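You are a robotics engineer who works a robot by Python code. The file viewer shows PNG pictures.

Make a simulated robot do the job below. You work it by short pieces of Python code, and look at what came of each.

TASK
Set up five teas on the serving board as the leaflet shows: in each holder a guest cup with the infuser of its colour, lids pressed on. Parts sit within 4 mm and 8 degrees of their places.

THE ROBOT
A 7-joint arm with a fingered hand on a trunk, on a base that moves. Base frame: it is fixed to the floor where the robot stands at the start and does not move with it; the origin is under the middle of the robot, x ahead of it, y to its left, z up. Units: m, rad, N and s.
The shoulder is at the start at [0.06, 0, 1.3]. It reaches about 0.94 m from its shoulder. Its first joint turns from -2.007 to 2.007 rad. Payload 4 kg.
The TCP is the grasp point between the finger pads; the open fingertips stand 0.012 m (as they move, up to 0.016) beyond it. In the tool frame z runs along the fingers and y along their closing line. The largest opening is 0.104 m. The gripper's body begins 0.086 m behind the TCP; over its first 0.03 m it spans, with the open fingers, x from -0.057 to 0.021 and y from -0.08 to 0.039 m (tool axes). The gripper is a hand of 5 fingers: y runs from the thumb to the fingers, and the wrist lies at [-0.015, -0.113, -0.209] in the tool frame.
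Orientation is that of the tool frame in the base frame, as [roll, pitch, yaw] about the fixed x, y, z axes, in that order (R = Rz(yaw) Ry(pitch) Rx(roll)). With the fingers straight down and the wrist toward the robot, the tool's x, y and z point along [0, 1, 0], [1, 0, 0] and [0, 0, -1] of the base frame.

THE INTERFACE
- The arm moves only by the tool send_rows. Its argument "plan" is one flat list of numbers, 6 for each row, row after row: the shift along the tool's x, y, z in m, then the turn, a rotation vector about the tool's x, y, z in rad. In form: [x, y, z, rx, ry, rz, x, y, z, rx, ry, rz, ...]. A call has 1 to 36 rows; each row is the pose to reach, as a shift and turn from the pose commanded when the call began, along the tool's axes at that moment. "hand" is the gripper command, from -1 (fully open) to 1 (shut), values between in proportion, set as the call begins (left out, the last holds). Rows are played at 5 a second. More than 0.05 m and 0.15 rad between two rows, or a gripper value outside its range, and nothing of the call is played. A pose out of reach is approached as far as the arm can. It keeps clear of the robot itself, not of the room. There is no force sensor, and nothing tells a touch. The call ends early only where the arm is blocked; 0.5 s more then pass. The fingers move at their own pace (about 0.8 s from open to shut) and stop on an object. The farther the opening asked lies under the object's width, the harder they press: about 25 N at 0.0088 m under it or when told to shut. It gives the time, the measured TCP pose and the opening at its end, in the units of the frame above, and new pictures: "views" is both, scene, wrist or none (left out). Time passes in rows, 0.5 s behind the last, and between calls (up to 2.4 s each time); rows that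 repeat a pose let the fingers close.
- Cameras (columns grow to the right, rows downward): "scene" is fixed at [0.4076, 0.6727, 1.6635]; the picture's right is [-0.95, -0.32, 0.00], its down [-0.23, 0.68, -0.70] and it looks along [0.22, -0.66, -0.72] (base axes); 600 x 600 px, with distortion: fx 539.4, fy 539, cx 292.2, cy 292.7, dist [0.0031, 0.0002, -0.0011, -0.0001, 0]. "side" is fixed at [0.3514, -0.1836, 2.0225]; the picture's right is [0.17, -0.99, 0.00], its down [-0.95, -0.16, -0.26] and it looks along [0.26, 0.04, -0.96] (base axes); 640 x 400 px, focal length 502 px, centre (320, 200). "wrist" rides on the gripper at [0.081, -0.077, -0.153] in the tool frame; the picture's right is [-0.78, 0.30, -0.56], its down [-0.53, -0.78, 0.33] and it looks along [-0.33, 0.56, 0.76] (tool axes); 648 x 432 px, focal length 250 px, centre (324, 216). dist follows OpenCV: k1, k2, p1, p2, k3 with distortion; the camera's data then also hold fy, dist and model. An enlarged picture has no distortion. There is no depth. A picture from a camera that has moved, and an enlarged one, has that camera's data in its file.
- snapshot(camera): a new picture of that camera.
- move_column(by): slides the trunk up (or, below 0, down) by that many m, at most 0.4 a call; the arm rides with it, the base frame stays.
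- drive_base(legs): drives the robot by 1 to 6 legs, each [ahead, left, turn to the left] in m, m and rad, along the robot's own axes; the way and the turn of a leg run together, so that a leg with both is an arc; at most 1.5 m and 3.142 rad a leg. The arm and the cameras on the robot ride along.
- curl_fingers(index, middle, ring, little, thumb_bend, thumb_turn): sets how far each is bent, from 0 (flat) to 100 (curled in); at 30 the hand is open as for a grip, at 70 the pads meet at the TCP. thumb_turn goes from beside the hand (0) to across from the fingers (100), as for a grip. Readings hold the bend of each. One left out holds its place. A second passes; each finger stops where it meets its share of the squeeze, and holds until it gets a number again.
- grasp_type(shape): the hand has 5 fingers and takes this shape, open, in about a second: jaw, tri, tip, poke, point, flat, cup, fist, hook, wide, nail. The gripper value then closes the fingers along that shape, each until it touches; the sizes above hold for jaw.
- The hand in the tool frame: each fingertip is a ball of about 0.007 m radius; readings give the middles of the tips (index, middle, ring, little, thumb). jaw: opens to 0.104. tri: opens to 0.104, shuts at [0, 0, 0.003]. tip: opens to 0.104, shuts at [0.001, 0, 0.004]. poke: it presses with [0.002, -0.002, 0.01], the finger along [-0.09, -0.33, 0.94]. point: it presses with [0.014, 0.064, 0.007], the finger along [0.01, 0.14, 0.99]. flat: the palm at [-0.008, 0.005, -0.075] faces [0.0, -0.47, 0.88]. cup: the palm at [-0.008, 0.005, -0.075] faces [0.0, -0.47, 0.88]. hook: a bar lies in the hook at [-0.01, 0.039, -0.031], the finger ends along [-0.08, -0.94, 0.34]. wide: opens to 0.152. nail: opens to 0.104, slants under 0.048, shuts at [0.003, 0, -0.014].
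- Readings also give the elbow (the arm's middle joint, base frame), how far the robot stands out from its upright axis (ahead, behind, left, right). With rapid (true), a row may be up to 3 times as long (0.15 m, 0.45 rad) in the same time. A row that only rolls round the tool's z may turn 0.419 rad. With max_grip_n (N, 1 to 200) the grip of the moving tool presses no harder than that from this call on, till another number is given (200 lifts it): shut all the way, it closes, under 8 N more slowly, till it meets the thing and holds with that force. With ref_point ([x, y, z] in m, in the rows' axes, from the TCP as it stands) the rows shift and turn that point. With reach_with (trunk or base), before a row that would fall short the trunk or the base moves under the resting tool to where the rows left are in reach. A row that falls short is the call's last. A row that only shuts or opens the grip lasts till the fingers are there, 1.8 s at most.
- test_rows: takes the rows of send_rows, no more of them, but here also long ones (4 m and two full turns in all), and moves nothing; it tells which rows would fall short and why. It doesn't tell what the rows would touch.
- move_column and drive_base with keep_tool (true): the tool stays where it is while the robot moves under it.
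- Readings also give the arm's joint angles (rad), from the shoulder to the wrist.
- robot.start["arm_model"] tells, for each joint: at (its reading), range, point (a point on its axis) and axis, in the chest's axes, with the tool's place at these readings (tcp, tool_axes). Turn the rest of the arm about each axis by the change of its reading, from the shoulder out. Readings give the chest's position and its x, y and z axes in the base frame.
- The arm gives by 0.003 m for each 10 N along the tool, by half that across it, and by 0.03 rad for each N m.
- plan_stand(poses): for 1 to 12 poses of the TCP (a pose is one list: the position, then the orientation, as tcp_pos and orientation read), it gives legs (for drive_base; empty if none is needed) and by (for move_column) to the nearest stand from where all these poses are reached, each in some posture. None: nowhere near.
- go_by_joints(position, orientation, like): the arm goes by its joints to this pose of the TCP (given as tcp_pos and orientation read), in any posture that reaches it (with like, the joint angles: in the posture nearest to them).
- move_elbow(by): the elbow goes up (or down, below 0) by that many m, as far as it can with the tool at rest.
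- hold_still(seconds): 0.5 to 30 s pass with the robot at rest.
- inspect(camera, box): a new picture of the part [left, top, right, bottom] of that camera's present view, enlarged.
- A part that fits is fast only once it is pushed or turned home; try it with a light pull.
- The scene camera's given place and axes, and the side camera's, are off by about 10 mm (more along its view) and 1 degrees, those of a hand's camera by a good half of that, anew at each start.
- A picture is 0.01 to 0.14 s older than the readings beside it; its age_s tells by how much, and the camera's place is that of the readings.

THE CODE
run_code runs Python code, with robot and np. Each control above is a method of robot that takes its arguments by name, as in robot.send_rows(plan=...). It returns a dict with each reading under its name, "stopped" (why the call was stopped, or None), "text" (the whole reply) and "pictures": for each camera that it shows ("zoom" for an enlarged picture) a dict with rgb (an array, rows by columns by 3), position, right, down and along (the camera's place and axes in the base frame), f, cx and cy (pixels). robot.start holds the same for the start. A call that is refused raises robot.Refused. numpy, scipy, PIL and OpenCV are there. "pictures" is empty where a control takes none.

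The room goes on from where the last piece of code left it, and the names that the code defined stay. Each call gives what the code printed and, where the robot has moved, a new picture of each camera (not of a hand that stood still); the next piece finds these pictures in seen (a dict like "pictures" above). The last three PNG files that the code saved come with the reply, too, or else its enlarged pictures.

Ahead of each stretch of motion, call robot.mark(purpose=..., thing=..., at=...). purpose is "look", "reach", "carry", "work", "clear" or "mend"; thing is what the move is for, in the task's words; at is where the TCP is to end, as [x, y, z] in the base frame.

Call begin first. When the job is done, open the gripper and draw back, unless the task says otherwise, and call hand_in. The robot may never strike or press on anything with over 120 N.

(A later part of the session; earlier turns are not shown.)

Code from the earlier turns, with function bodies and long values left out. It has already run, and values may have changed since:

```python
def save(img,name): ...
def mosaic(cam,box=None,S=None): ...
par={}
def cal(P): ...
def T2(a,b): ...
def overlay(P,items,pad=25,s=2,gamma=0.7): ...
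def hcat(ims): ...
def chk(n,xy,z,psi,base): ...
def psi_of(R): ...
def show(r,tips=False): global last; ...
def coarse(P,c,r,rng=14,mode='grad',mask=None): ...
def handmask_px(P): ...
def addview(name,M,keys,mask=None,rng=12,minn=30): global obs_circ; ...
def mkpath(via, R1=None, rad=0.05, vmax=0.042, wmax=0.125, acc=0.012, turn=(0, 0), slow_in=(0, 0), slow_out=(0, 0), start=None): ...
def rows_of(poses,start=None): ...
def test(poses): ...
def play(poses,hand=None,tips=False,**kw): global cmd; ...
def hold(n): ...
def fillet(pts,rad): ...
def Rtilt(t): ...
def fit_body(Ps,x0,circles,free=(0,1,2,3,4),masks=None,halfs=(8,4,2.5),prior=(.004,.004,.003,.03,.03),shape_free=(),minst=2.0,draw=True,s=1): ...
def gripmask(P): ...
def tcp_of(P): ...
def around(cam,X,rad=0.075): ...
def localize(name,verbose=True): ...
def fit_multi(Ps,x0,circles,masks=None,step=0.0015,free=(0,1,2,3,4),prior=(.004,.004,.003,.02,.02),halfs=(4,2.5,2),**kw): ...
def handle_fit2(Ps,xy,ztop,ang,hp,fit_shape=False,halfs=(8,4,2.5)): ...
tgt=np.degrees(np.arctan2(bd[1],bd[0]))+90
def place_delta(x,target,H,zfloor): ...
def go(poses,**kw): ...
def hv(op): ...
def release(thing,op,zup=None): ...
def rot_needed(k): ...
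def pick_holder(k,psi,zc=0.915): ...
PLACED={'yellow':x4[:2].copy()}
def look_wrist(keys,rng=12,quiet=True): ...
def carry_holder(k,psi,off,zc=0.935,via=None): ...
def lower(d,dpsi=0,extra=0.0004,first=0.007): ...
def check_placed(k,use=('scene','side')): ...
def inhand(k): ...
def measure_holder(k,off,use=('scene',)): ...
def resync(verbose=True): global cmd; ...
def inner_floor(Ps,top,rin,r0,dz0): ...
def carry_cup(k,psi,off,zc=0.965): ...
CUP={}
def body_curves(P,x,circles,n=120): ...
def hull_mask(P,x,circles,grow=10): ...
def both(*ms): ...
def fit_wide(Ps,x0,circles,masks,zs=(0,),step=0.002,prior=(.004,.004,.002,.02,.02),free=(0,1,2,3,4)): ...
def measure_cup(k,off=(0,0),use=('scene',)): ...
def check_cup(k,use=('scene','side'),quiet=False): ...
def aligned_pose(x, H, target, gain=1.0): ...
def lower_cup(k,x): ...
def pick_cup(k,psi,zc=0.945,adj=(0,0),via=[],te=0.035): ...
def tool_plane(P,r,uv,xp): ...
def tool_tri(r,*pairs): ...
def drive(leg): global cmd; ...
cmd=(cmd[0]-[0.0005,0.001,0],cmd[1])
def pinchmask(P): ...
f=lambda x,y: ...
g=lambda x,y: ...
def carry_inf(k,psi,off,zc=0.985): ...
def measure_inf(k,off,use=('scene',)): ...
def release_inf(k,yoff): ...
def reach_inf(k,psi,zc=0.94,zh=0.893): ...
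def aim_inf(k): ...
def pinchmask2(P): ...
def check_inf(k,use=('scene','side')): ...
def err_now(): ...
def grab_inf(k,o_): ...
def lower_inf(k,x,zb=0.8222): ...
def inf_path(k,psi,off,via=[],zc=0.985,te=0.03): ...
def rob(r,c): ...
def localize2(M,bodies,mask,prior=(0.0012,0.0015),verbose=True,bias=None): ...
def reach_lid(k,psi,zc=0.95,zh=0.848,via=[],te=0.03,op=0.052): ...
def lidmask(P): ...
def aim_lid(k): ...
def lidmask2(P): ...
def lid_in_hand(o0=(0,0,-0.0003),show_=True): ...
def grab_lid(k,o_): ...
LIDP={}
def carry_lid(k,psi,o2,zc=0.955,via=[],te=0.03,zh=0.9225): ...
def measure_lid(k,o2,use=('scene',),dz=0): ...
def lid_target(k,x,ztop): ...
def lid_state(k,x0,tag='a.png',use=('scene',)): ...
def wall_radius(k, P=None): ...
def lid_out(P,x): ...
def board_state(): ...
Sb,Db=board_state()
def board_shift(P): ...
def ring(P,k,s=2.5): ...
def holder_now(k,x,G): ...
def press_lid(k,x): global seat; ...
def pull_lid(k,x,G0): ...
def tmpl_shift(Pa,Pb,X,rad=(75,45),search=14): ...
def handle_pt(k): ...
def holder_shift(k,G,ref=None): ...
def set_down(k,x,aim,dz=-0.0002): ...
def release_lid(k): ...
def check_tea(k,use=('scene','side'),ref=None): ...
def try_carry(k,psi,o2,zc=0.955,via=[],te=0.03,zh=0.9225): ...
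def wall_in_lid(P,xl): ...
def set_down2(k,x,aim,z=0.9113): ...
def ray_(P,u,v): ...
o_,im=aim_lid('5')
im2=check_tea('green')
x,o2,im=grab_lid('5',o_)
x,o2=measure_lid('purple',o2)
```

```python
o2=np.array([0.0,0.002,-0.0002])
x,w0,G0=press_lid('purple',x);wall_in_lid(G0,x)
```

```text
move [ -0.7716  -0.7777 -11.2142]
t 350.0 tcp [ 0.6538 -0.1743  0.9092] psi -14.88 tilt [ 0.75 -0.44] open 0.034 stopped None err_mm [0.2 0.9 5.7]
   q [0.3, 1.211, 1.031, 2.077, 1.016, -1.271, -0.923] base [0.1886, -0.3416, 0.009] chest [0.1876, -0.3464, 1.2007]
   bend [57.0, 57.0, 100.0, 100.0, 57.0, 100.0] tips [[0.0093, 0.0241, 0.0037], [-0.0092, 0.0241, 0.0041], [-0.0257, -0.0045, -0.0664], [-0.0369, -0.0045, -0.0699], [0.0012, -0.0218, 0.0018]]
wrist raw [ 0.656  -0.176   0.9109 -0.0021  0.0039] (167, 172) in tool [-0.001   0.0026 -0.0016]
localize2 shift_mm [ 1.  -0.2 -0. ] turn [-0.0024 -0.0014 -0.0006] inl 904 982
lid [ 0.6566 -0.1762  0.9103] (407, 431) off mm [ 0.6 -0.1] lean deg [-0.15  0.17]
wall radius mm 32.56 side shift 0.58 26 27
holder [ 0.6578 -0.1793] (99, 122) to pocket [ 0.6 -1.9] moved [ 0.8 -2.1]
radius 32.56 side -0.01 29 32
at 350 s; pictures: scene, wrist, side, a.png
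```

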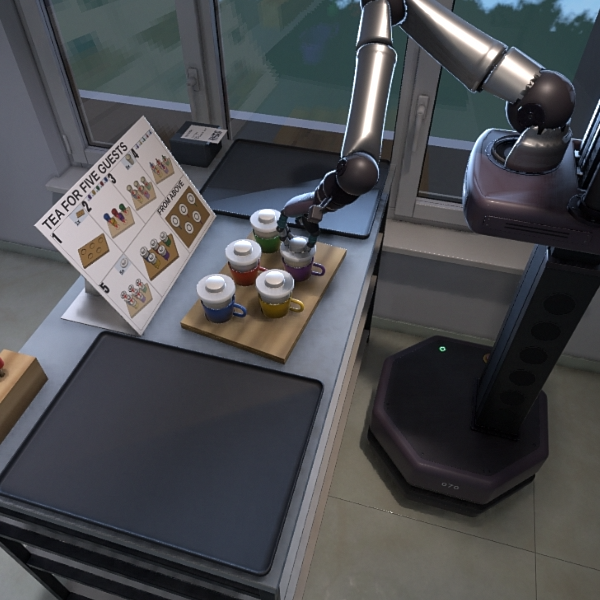

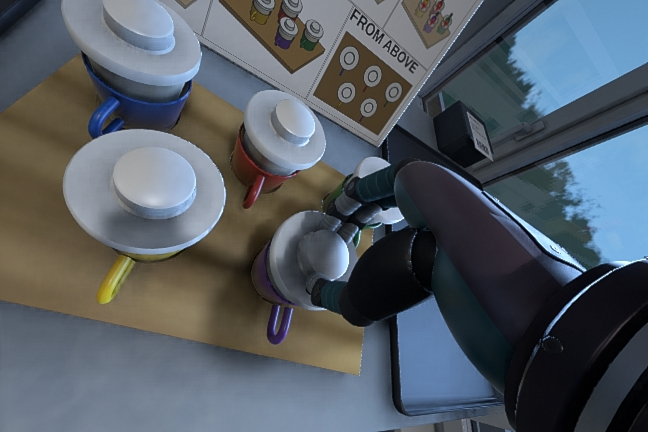

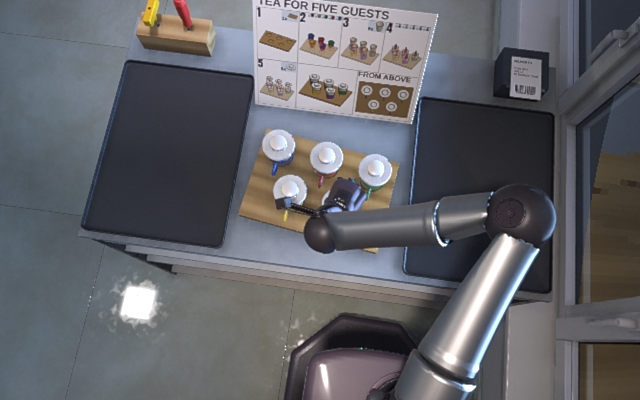

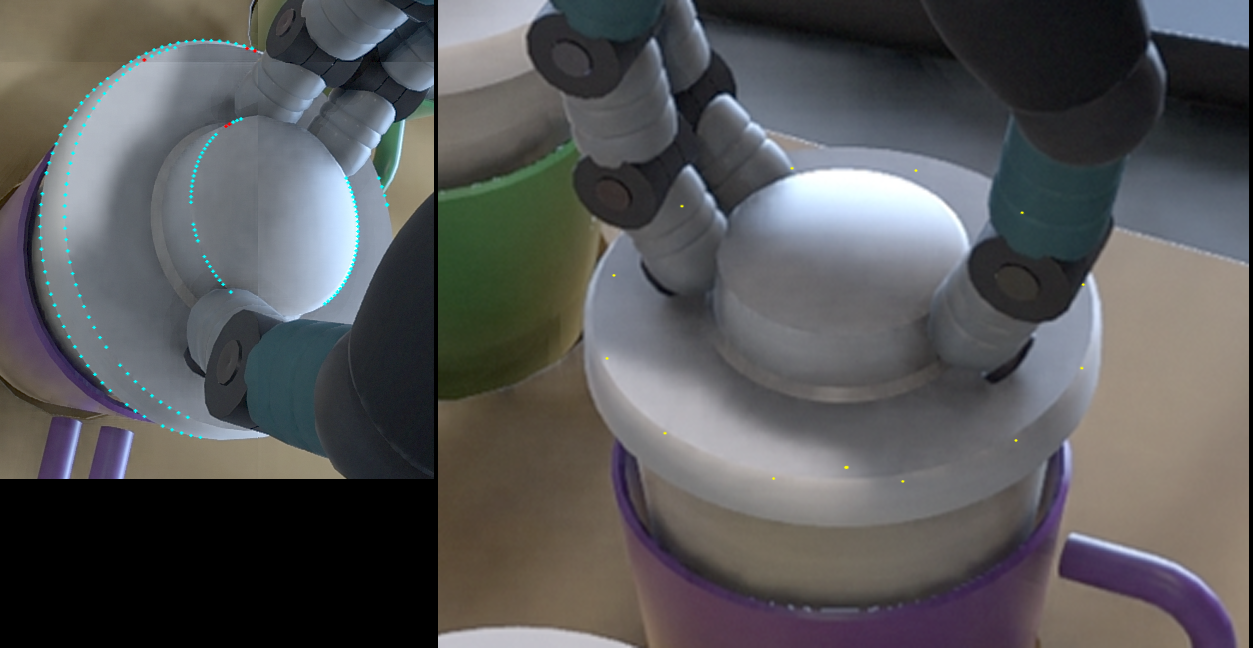

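```python
x,w1,h=pull_lid('purple',x,G0)
G=around('scene',[*CUP['purple'],0.895]);holder_shift('purple',G,Sb);wall_in_lid(G,x)
```

```text
t 351.5 tcp [ 0.654  -0.1756  0.9152] psi -14.99 tilt [ 0.77 -0.8 ] open 0.0344 stopped None err_mm [ 0.4 -0.4 -0.1]
   q [0.305, 1.19, 1.044, 2.089, 1.035, -1.272, -0.929] base [0.1887, -0.3416, 0.009] chest [0.1907, -0.3452, 1.2003]
   bend [57.0, 57.0, 100.0, 100.0, 57.0, 100.0] tips [[0.0093, 0.0241, 0.0037], [-0.0092, 0.0241, 0.0041], [-0.0257, -0.0045, -0.0664], [-0.0369, -0.0045, -0.0699], [0.0012, -0.0218, 0.0018]]
wrist raw [ 0.6561 -0.1767  0.9156  0.0048 -0.0017] (167, 173) in tool [-0.0005  0.0024 -0.0004]
localize2 shift_mm [-0.4 -0.6  0.6] turn [-0.0014 -0.0018 -0.0006] inl 903 999
lid [ 0.6556 -0.1772  0.9156] (409, 431) off mm [-0.5 -1.1] lean deg [ 0.22 -0.19]
wall radius mm 31.73 side shift -0.87 38 38
holder [ 0.658  -0.1795] (103, 134) to pocket [ 0.8 -2. ] moved [ 1.  -2.3]
purple holder shift by handle [-0.2  0. ] 0.97 by rim [-0.2  0.7] 0.84
radius 32.55 side -0.02 27 32
at 351 s; pictures: scene, wrist, side, a.png, b.png
```

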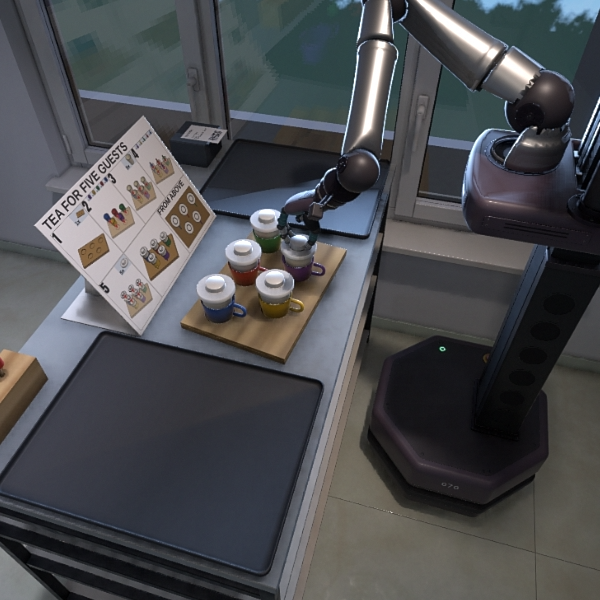

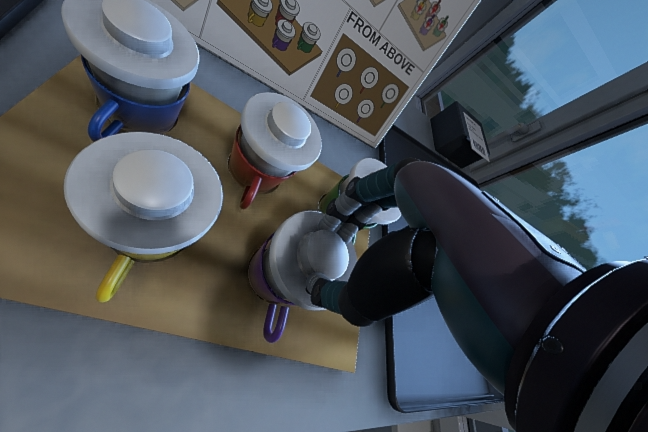

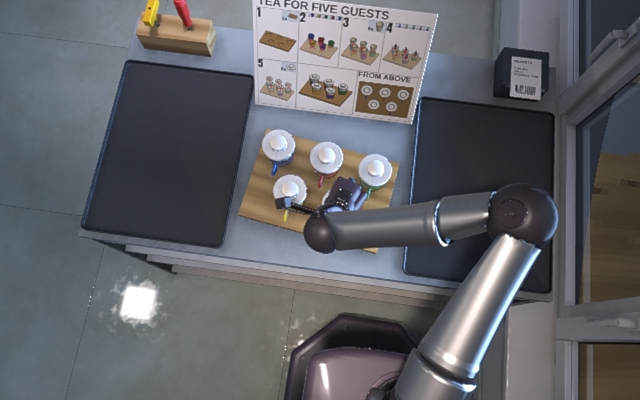

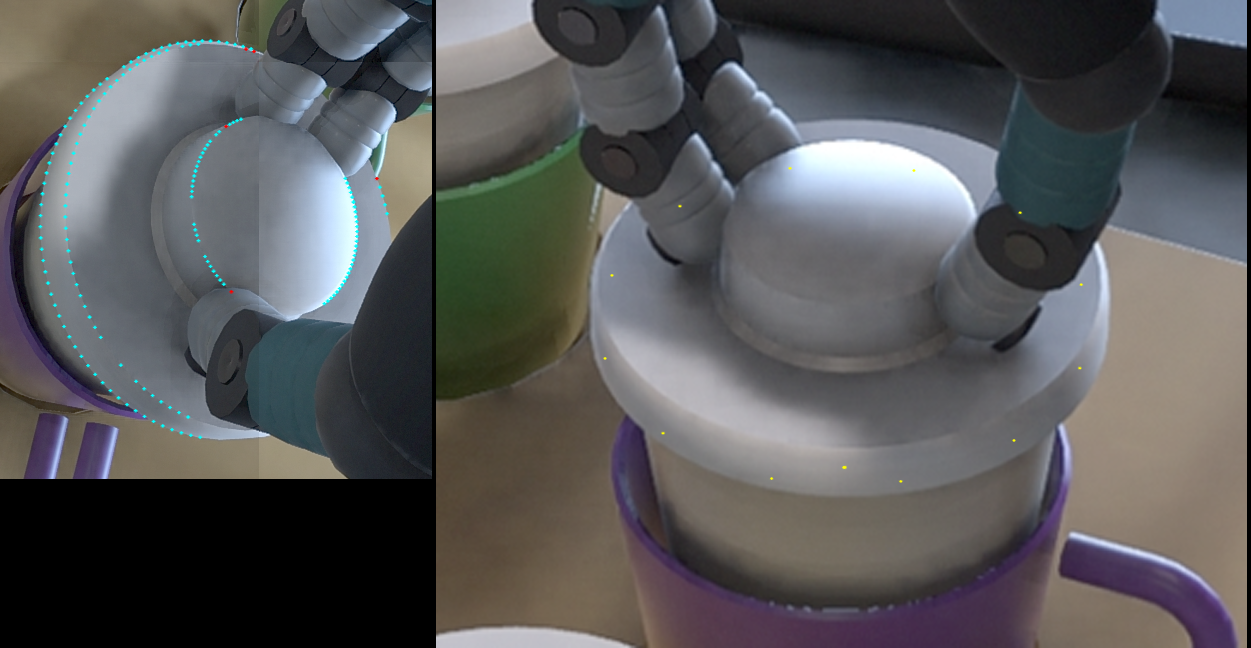

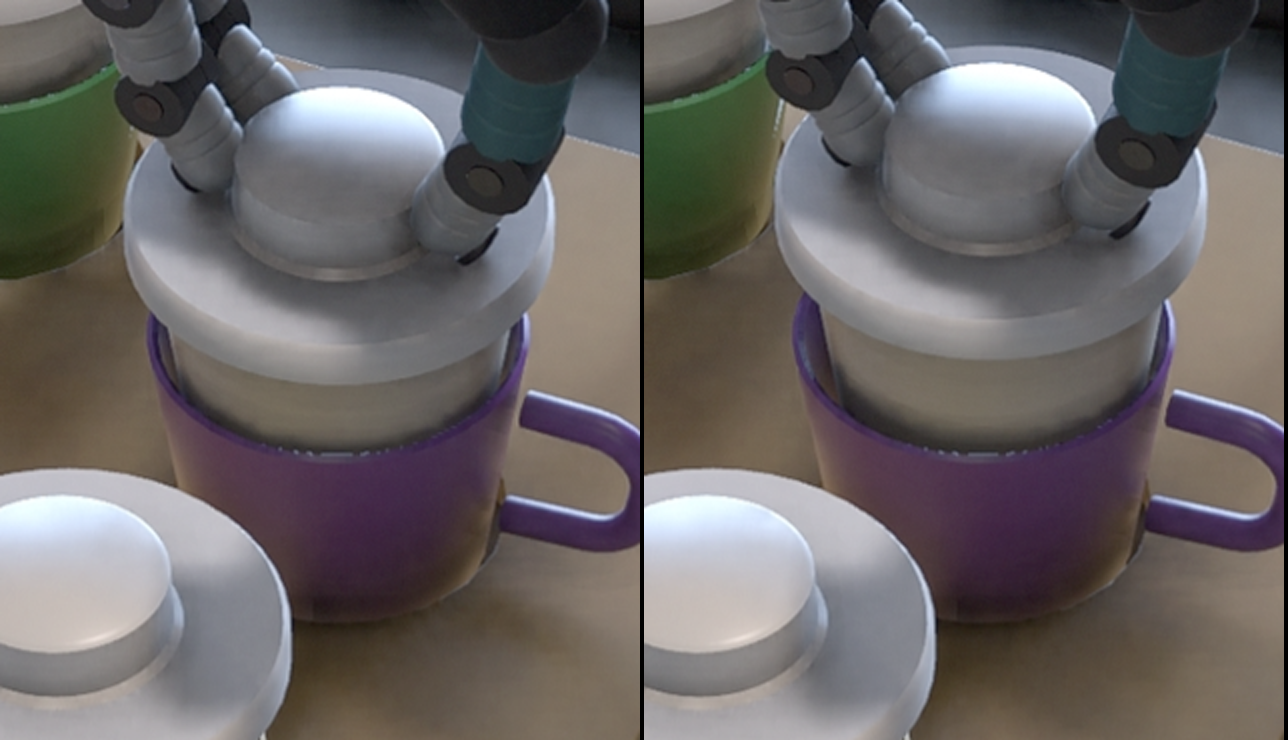

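```python
set_down2('purple',x,0.5*(PLACED['purple']+par['P_purple']),z=0.9107)
x=lid_state('purple',x);print((x[:2]-par['P_purple'])*1000)
```

```text
move [ 1.522  -0.1728 -4.9296] [-0.1523 -0.1729  0.    ]
t 352.4 tcp [ 0.6546 -0.1744  0.9102] psi -14.99 tilt [ 0.77 -0.8 ] open 0.0344 stopped None err_mm [-0.6  1.  -0.2]
   q [0.298, 1.201, 1.033, 2.079, 1.026, -1.269, -0.927] base [0.1886, -0.3416, 0.009] chest [0.1907, -0.3451, 1.2003]
   bend [57.0, 57.0, 100.0, 100.0, 57.0, 100.0] tips [[0.0093, 0.0241, 0.0037], [-0.0092, 0.0241, 0.0041], [-0.0257, -0.0045, -0.0664], [-0.0369, -0.0045, -0.0699], [0.0012, -0.0218, 0.0018]]
wrist raw [ 0.6584 -0.1754  0.911   0.0031 -0.0022] (171, 177) in tool [-0.      0.004  -0.0007]
localize2 shift_mm [-0.5 -1.3  1. ] turn [-0.0007 -0.003  -0.0034] inl 868 976
lid [ 0.6578 -0.1764  0.9115] (409, 433) off mm [ 1.7 -0.3] lean deg [ 0.22 -0.21]
[0.6613 1.0528]
at 352 s; pictures: scene, wrist, side, a.png
```

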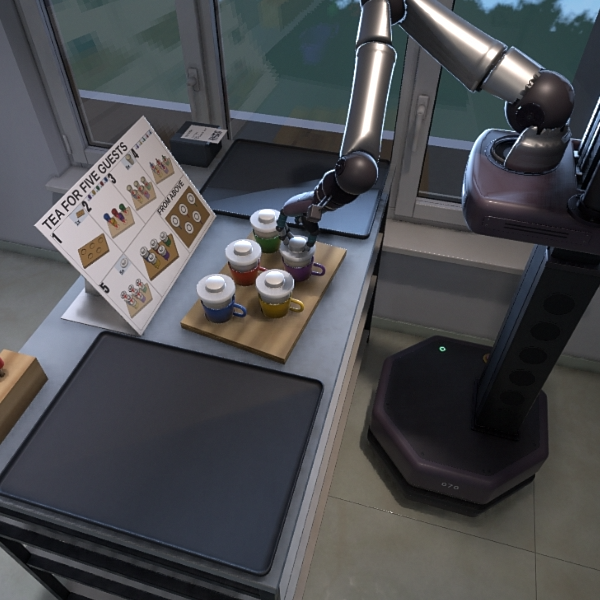

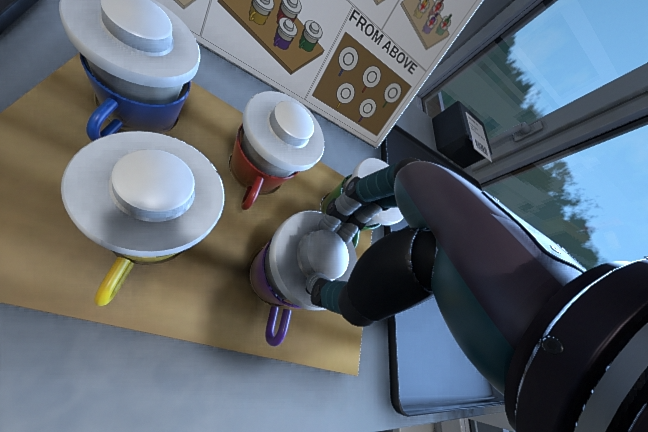

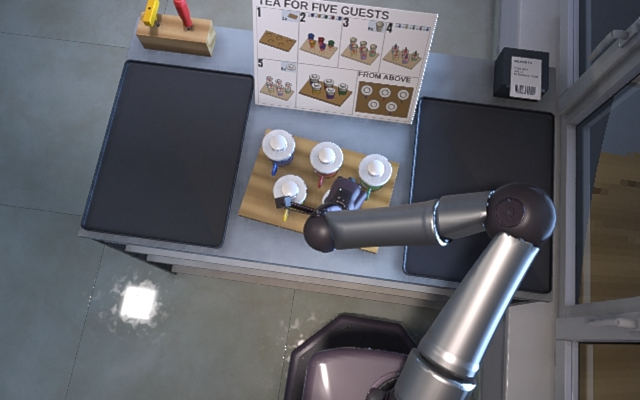

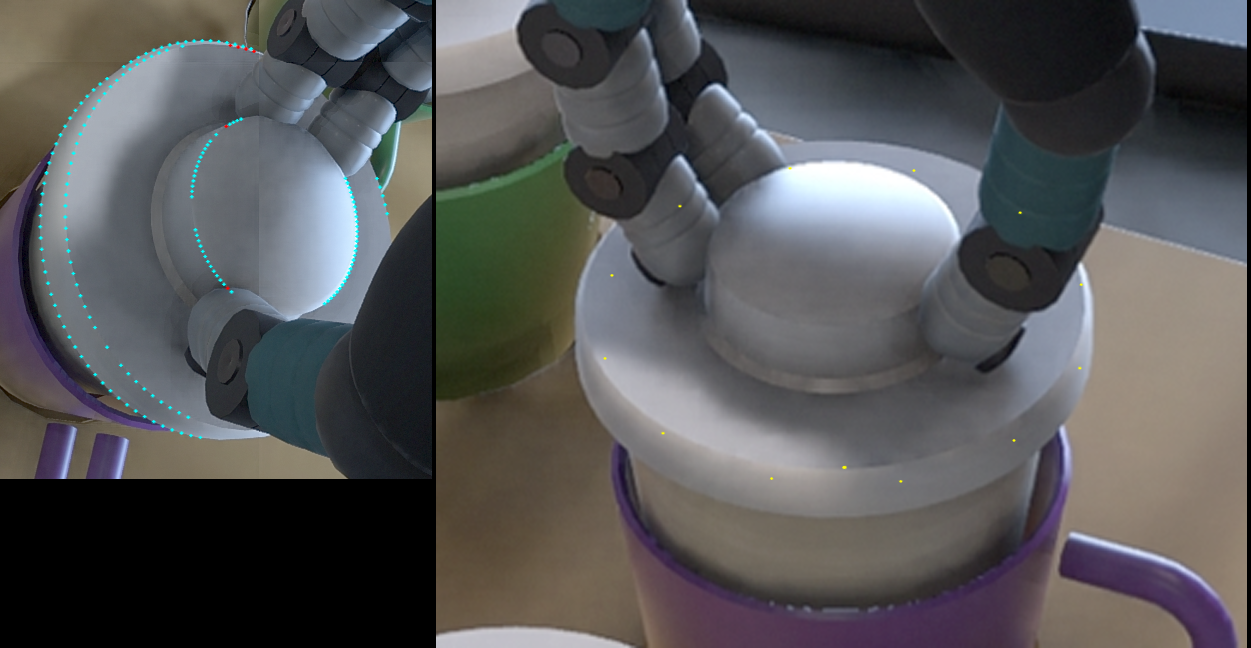

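```python
LIDP['purple']=x.copy();CUP['purple']=x[:2].copy()
release_lid('purple');resync()
p=cmd[0];end=[0.66,-0.42,1.02]
robot.mark(purpose='clear',thing='the five teas on the serving board',at=end)
pp=mkpath([[p[0],p[1],0.995],end],-20,rad=[(0.045,0.06)],turn=(0.03,0.01))
go(pp,hand=-1,tips=True)
ims=[]
for k in ['blue','red','green','yellow','purple']:
    h0=PLACED[k].copy();ims.append(check_tea(k))
    if k=='red': PLACED[k]=h0
save(hcat(ims[:3]),'a.png');save(hcat(ims[3:]),'b.png')
```

```text
t 354.3 tcp [ 0.6553 -0.176   0.9264] psi -14.99 tilt [ 0.77 -0.8 ] open 0.047 stopped None err_mm [ 0.1 -0.6 -1. ]
   q [0.319, 1.168, 1.072, 2.091, 1.066, -1.274, -0.955] base [0.1887, -0.3416, 0.009] chest [0.1891, -0.3456, 1.2002]
resync mm [-0.09 -0.07  0.  ] deg [0.012 0.02  0.01 ] rms [1.05 0.95 0.87 1.15 1.46 0.96]
t 357.6 tcp [ 0.6596 -0.4189  1.0195] psi -19.87 tilt [ 0.21 -0.2 ] open 0.1016 stopped None err_mm [-0.4  1.1 -0.5]
   q [1.232, 0.876, 1.309, 2.241, 1.229, -0.855, -1.506] base [0.1887, -0.3416, 0.009] chest [0.1885, -0.347, 1.1981]
   bend [31.0, 30.0, 95.0, 96.0, 30.0, 97.0] tips [[0.0077, 0.0578, 0.0029], [-0.0088, 0.0594, 0.0043], [-0.0248, -0.0068, -0.0548], [-0.0355, -0.0084, -0.0621], [0.0002, -0.0586, 0.0015]]
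blue lid [ 0.7803 -0.0102  0.9114] (613, 654) lean [ 0.13 -0.21] to pocket [0.1 0.8]
blue holder shift by handle [-0.2  0.4] 0.99 by rim [-0.2  0.6] 0.94
   holder to pocket [-0.3 -0.7] lid to holder [0.4 1.6]
red lid [ 0.7668 -0.1302  0.9113] (591, 639) lean [ 0.1  -0.17] to pocket [ 0.6 -0.2]
red holder shift by handle [-6.1  0.7] 0.8 by rim [0.3 0.1] 0.76
   holder to pocket [-6.   1.3] lid to holder [ 6.5 -1.5]
green lid [ 0.7537 -0.2497  0.9111] (565, 630) lean [-0.01 -0.11] to pocket [ 1.4 -0.8]
green holder shift by handle [-0.4  0.2] 0.62 by rim [-0.3 -0.3] 0.71
   holder to pocket [ 0.7 -0.3] lid to holder [ 0.7 -0.5]
yellow lid [ 0.6702 -0.058   0.9114] (604, 638) lean [ 0.07 -0.23] to pocket [-0.9  0.5]
yellow holder shift by handle [1.2 0. ] 0.97 by rim [2.4 1.1] 0.48
   holder to pocket [-0.1 -1. ] lid to holder [-0.8  1.5]
purple lid [ 0.6572 -0.1761  0.9113] (582, 631) lean [-0.01 -0.18] to pocket [0.1 1.4]
purple holder shift by handle [-0.2  0.1] 0.98 by rim [-0.1  0.6] 0.83
   holder to pocket [-0.4  0.3] lid to holder [0.5 1. ]
at 358 s; pictures: scene, wrist, side, a.png, b.png
```

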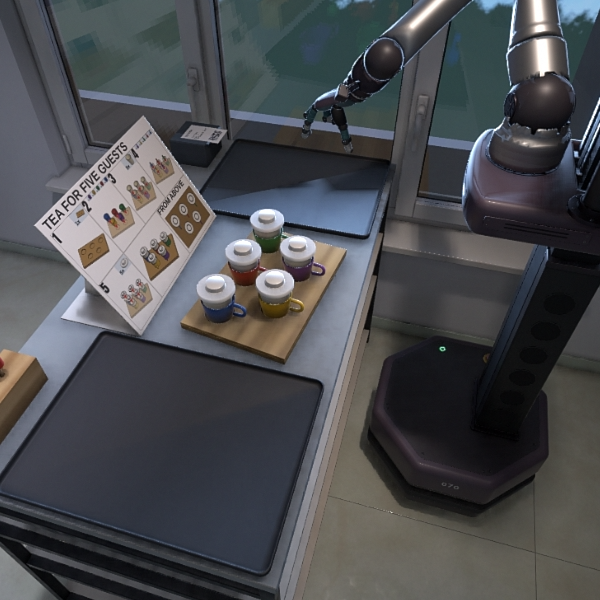

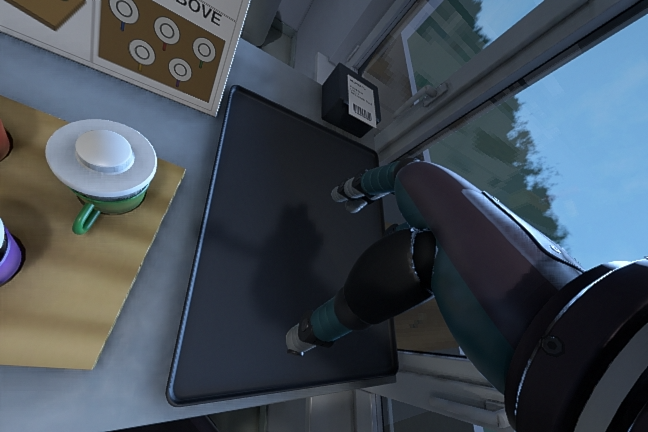

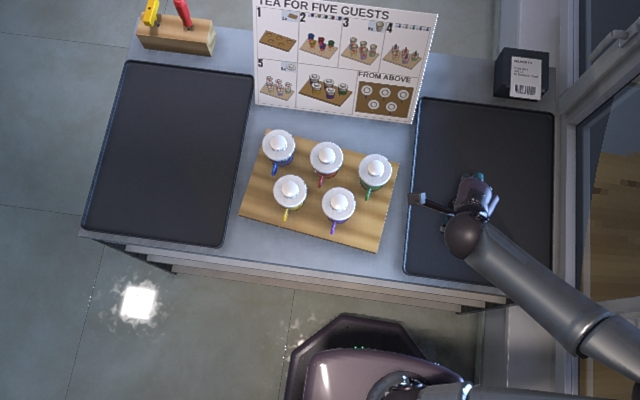

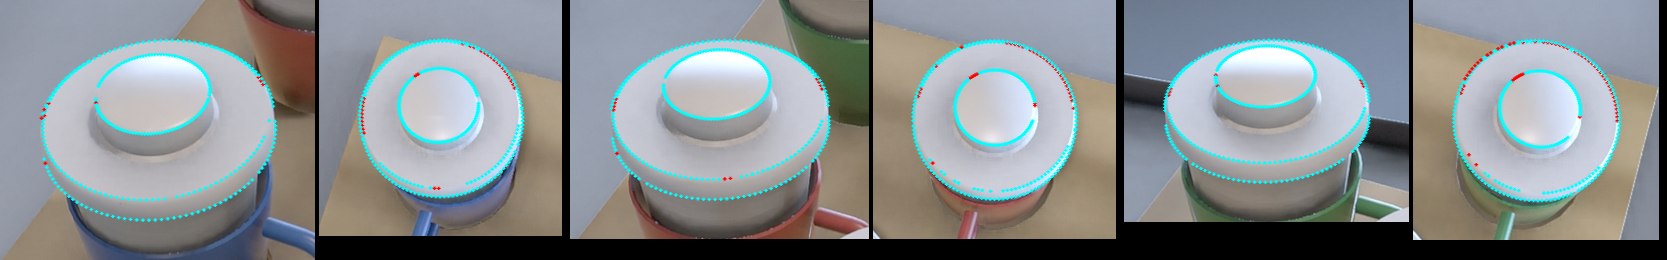

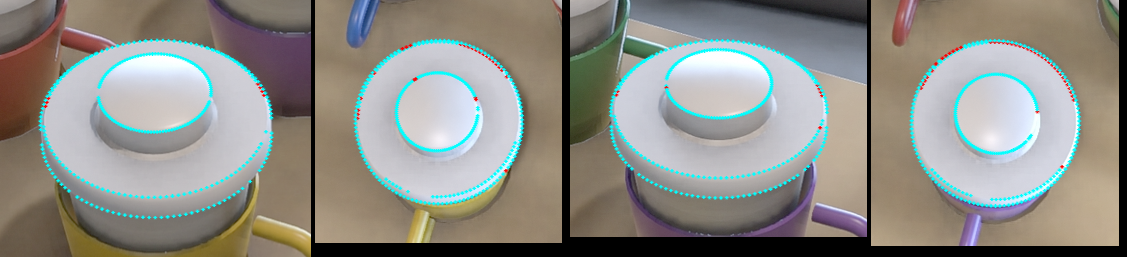

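```python
ims=[]
for k in ['blue','red','green','yellow','purple']:
    c=par['P_'+k];hp=np.array(handle_pt(k));P=around('side',[c[0]-0.04,c[1],0.86])
    L=[]
    for da in (-8,0,8):
        u=np.array([np.cos(np.radians(tgt+da)),np.sin(np.radians(tgt+da))]) if abs(tgt)>7 else np.array([np.cos(tgt+np.radians(da)),np.sin(tgt+np.radians(da))])
        L.append(np.array([[*(c+u*r),0.8605] for r in np.arange(0.036,0.0751,0.003)]))
    ims.append(overlay(P,L,s=3,pad=30))
save(hcat(ims),'a.png')
Z=robot.inspect(camera='side',box=[225,60,435,260])['pictures']['zoom'];save(Z['rgb'],'b.png')
```

```text
at 358 s; pictures: a.png, b.png
```

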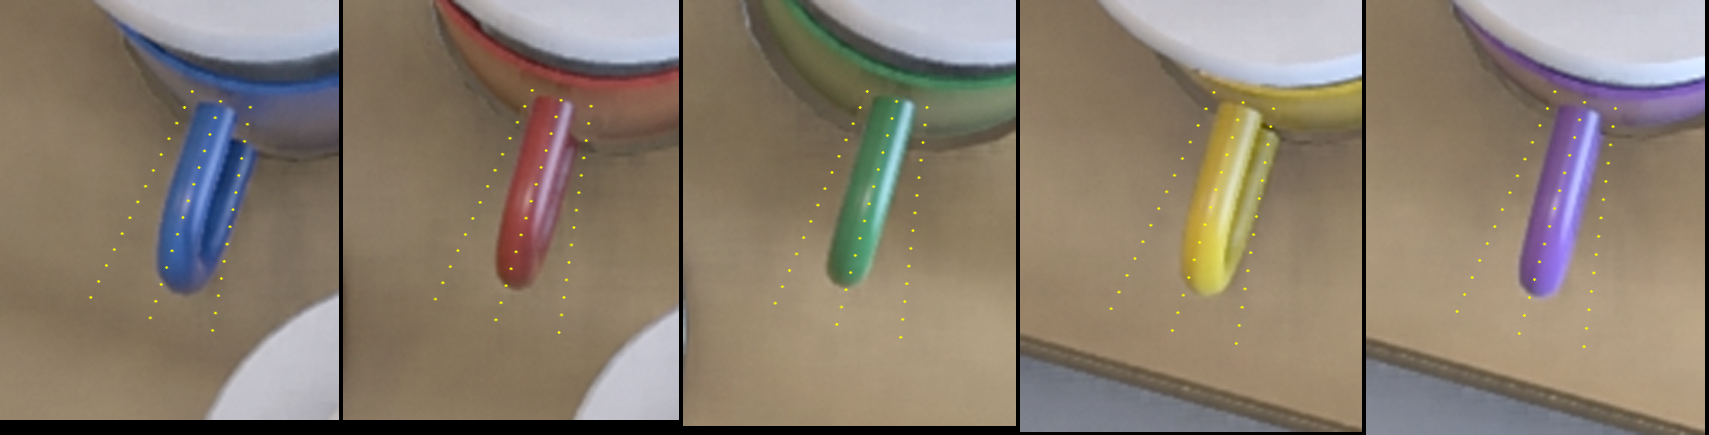

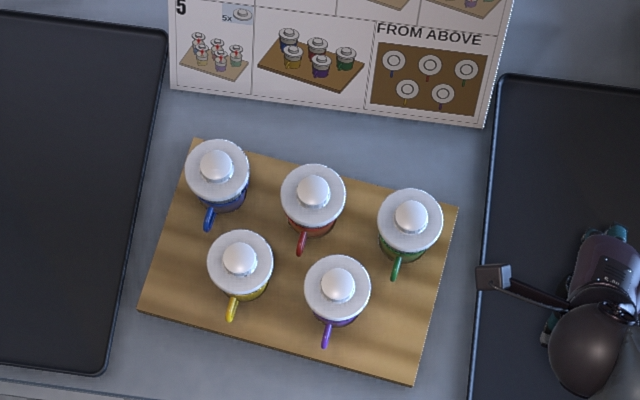

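```python
for c,box in (('side',[220,110,420,270]),('scene',[165,190,365,390])):
    P=cal(mosaic(c,box));print(c,board_shift(P))
for k in ['blue','red','green','yellow','purple']:
    print(k,end=' ');wall_in_lid(around('scene',[*LIDP[k][:2],0.905]),LIDP[k])
save(robot.inspect(camera='scene',box=[170,195,355,370])['pictures']['zoom']['rgb'],'a.png')
```

```text
Traceback (most recent call last):
  File "code123", line 2, in <module>
    P=cal(mosaic(c,box));print(c,board_shift(P))
          ~~~~~~^^^^^^^
  File "code9", line 15, in mosaic
    z=Z(cam,[l,t,l+tw,t+th])
TypeError: 'dict' object is not callable
at 358 s; pictures: none, as the robot has not moved
```

```python
def Z(cam,box): return robot.inspect(camera=cam,box=[float(v) for v in box])['pictures']['zoom']
for c,box in (('side',[220,110,420,270]),('scene',[165,190,365,390])):
    P=cal(mosaic(c,box));print(c,board_shift(P))
for k in ['blue','red','green','yellow','purple']:
    print(k,end=' ');wall_in_lid(around('scene',[*LIDP[k][:2],0.905]),LIDP[k])
save(Z('scene',[170,195,355,370])['rgb'],'a.png')
```

```text
side (array([ 0.23, -0.35, -0.03]), 118)
scene (array([0.23, 0.21, 0.01]), 121)
blue radius 32.45 side 0.06 21 25
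red radius 32.56 side -0.02 29 36
green radius 32.55 side -0.07 39 40
yellow radius 32.52 side -0.11 21 25
purple radius 32.51 side -0.06 29 33
at 358 s; pictures: a.png
```

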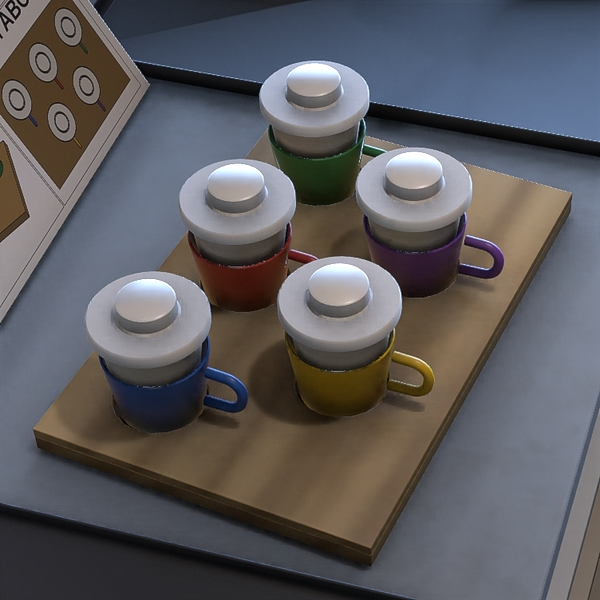

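Request:
hand_in()

```text
Handed in.
```

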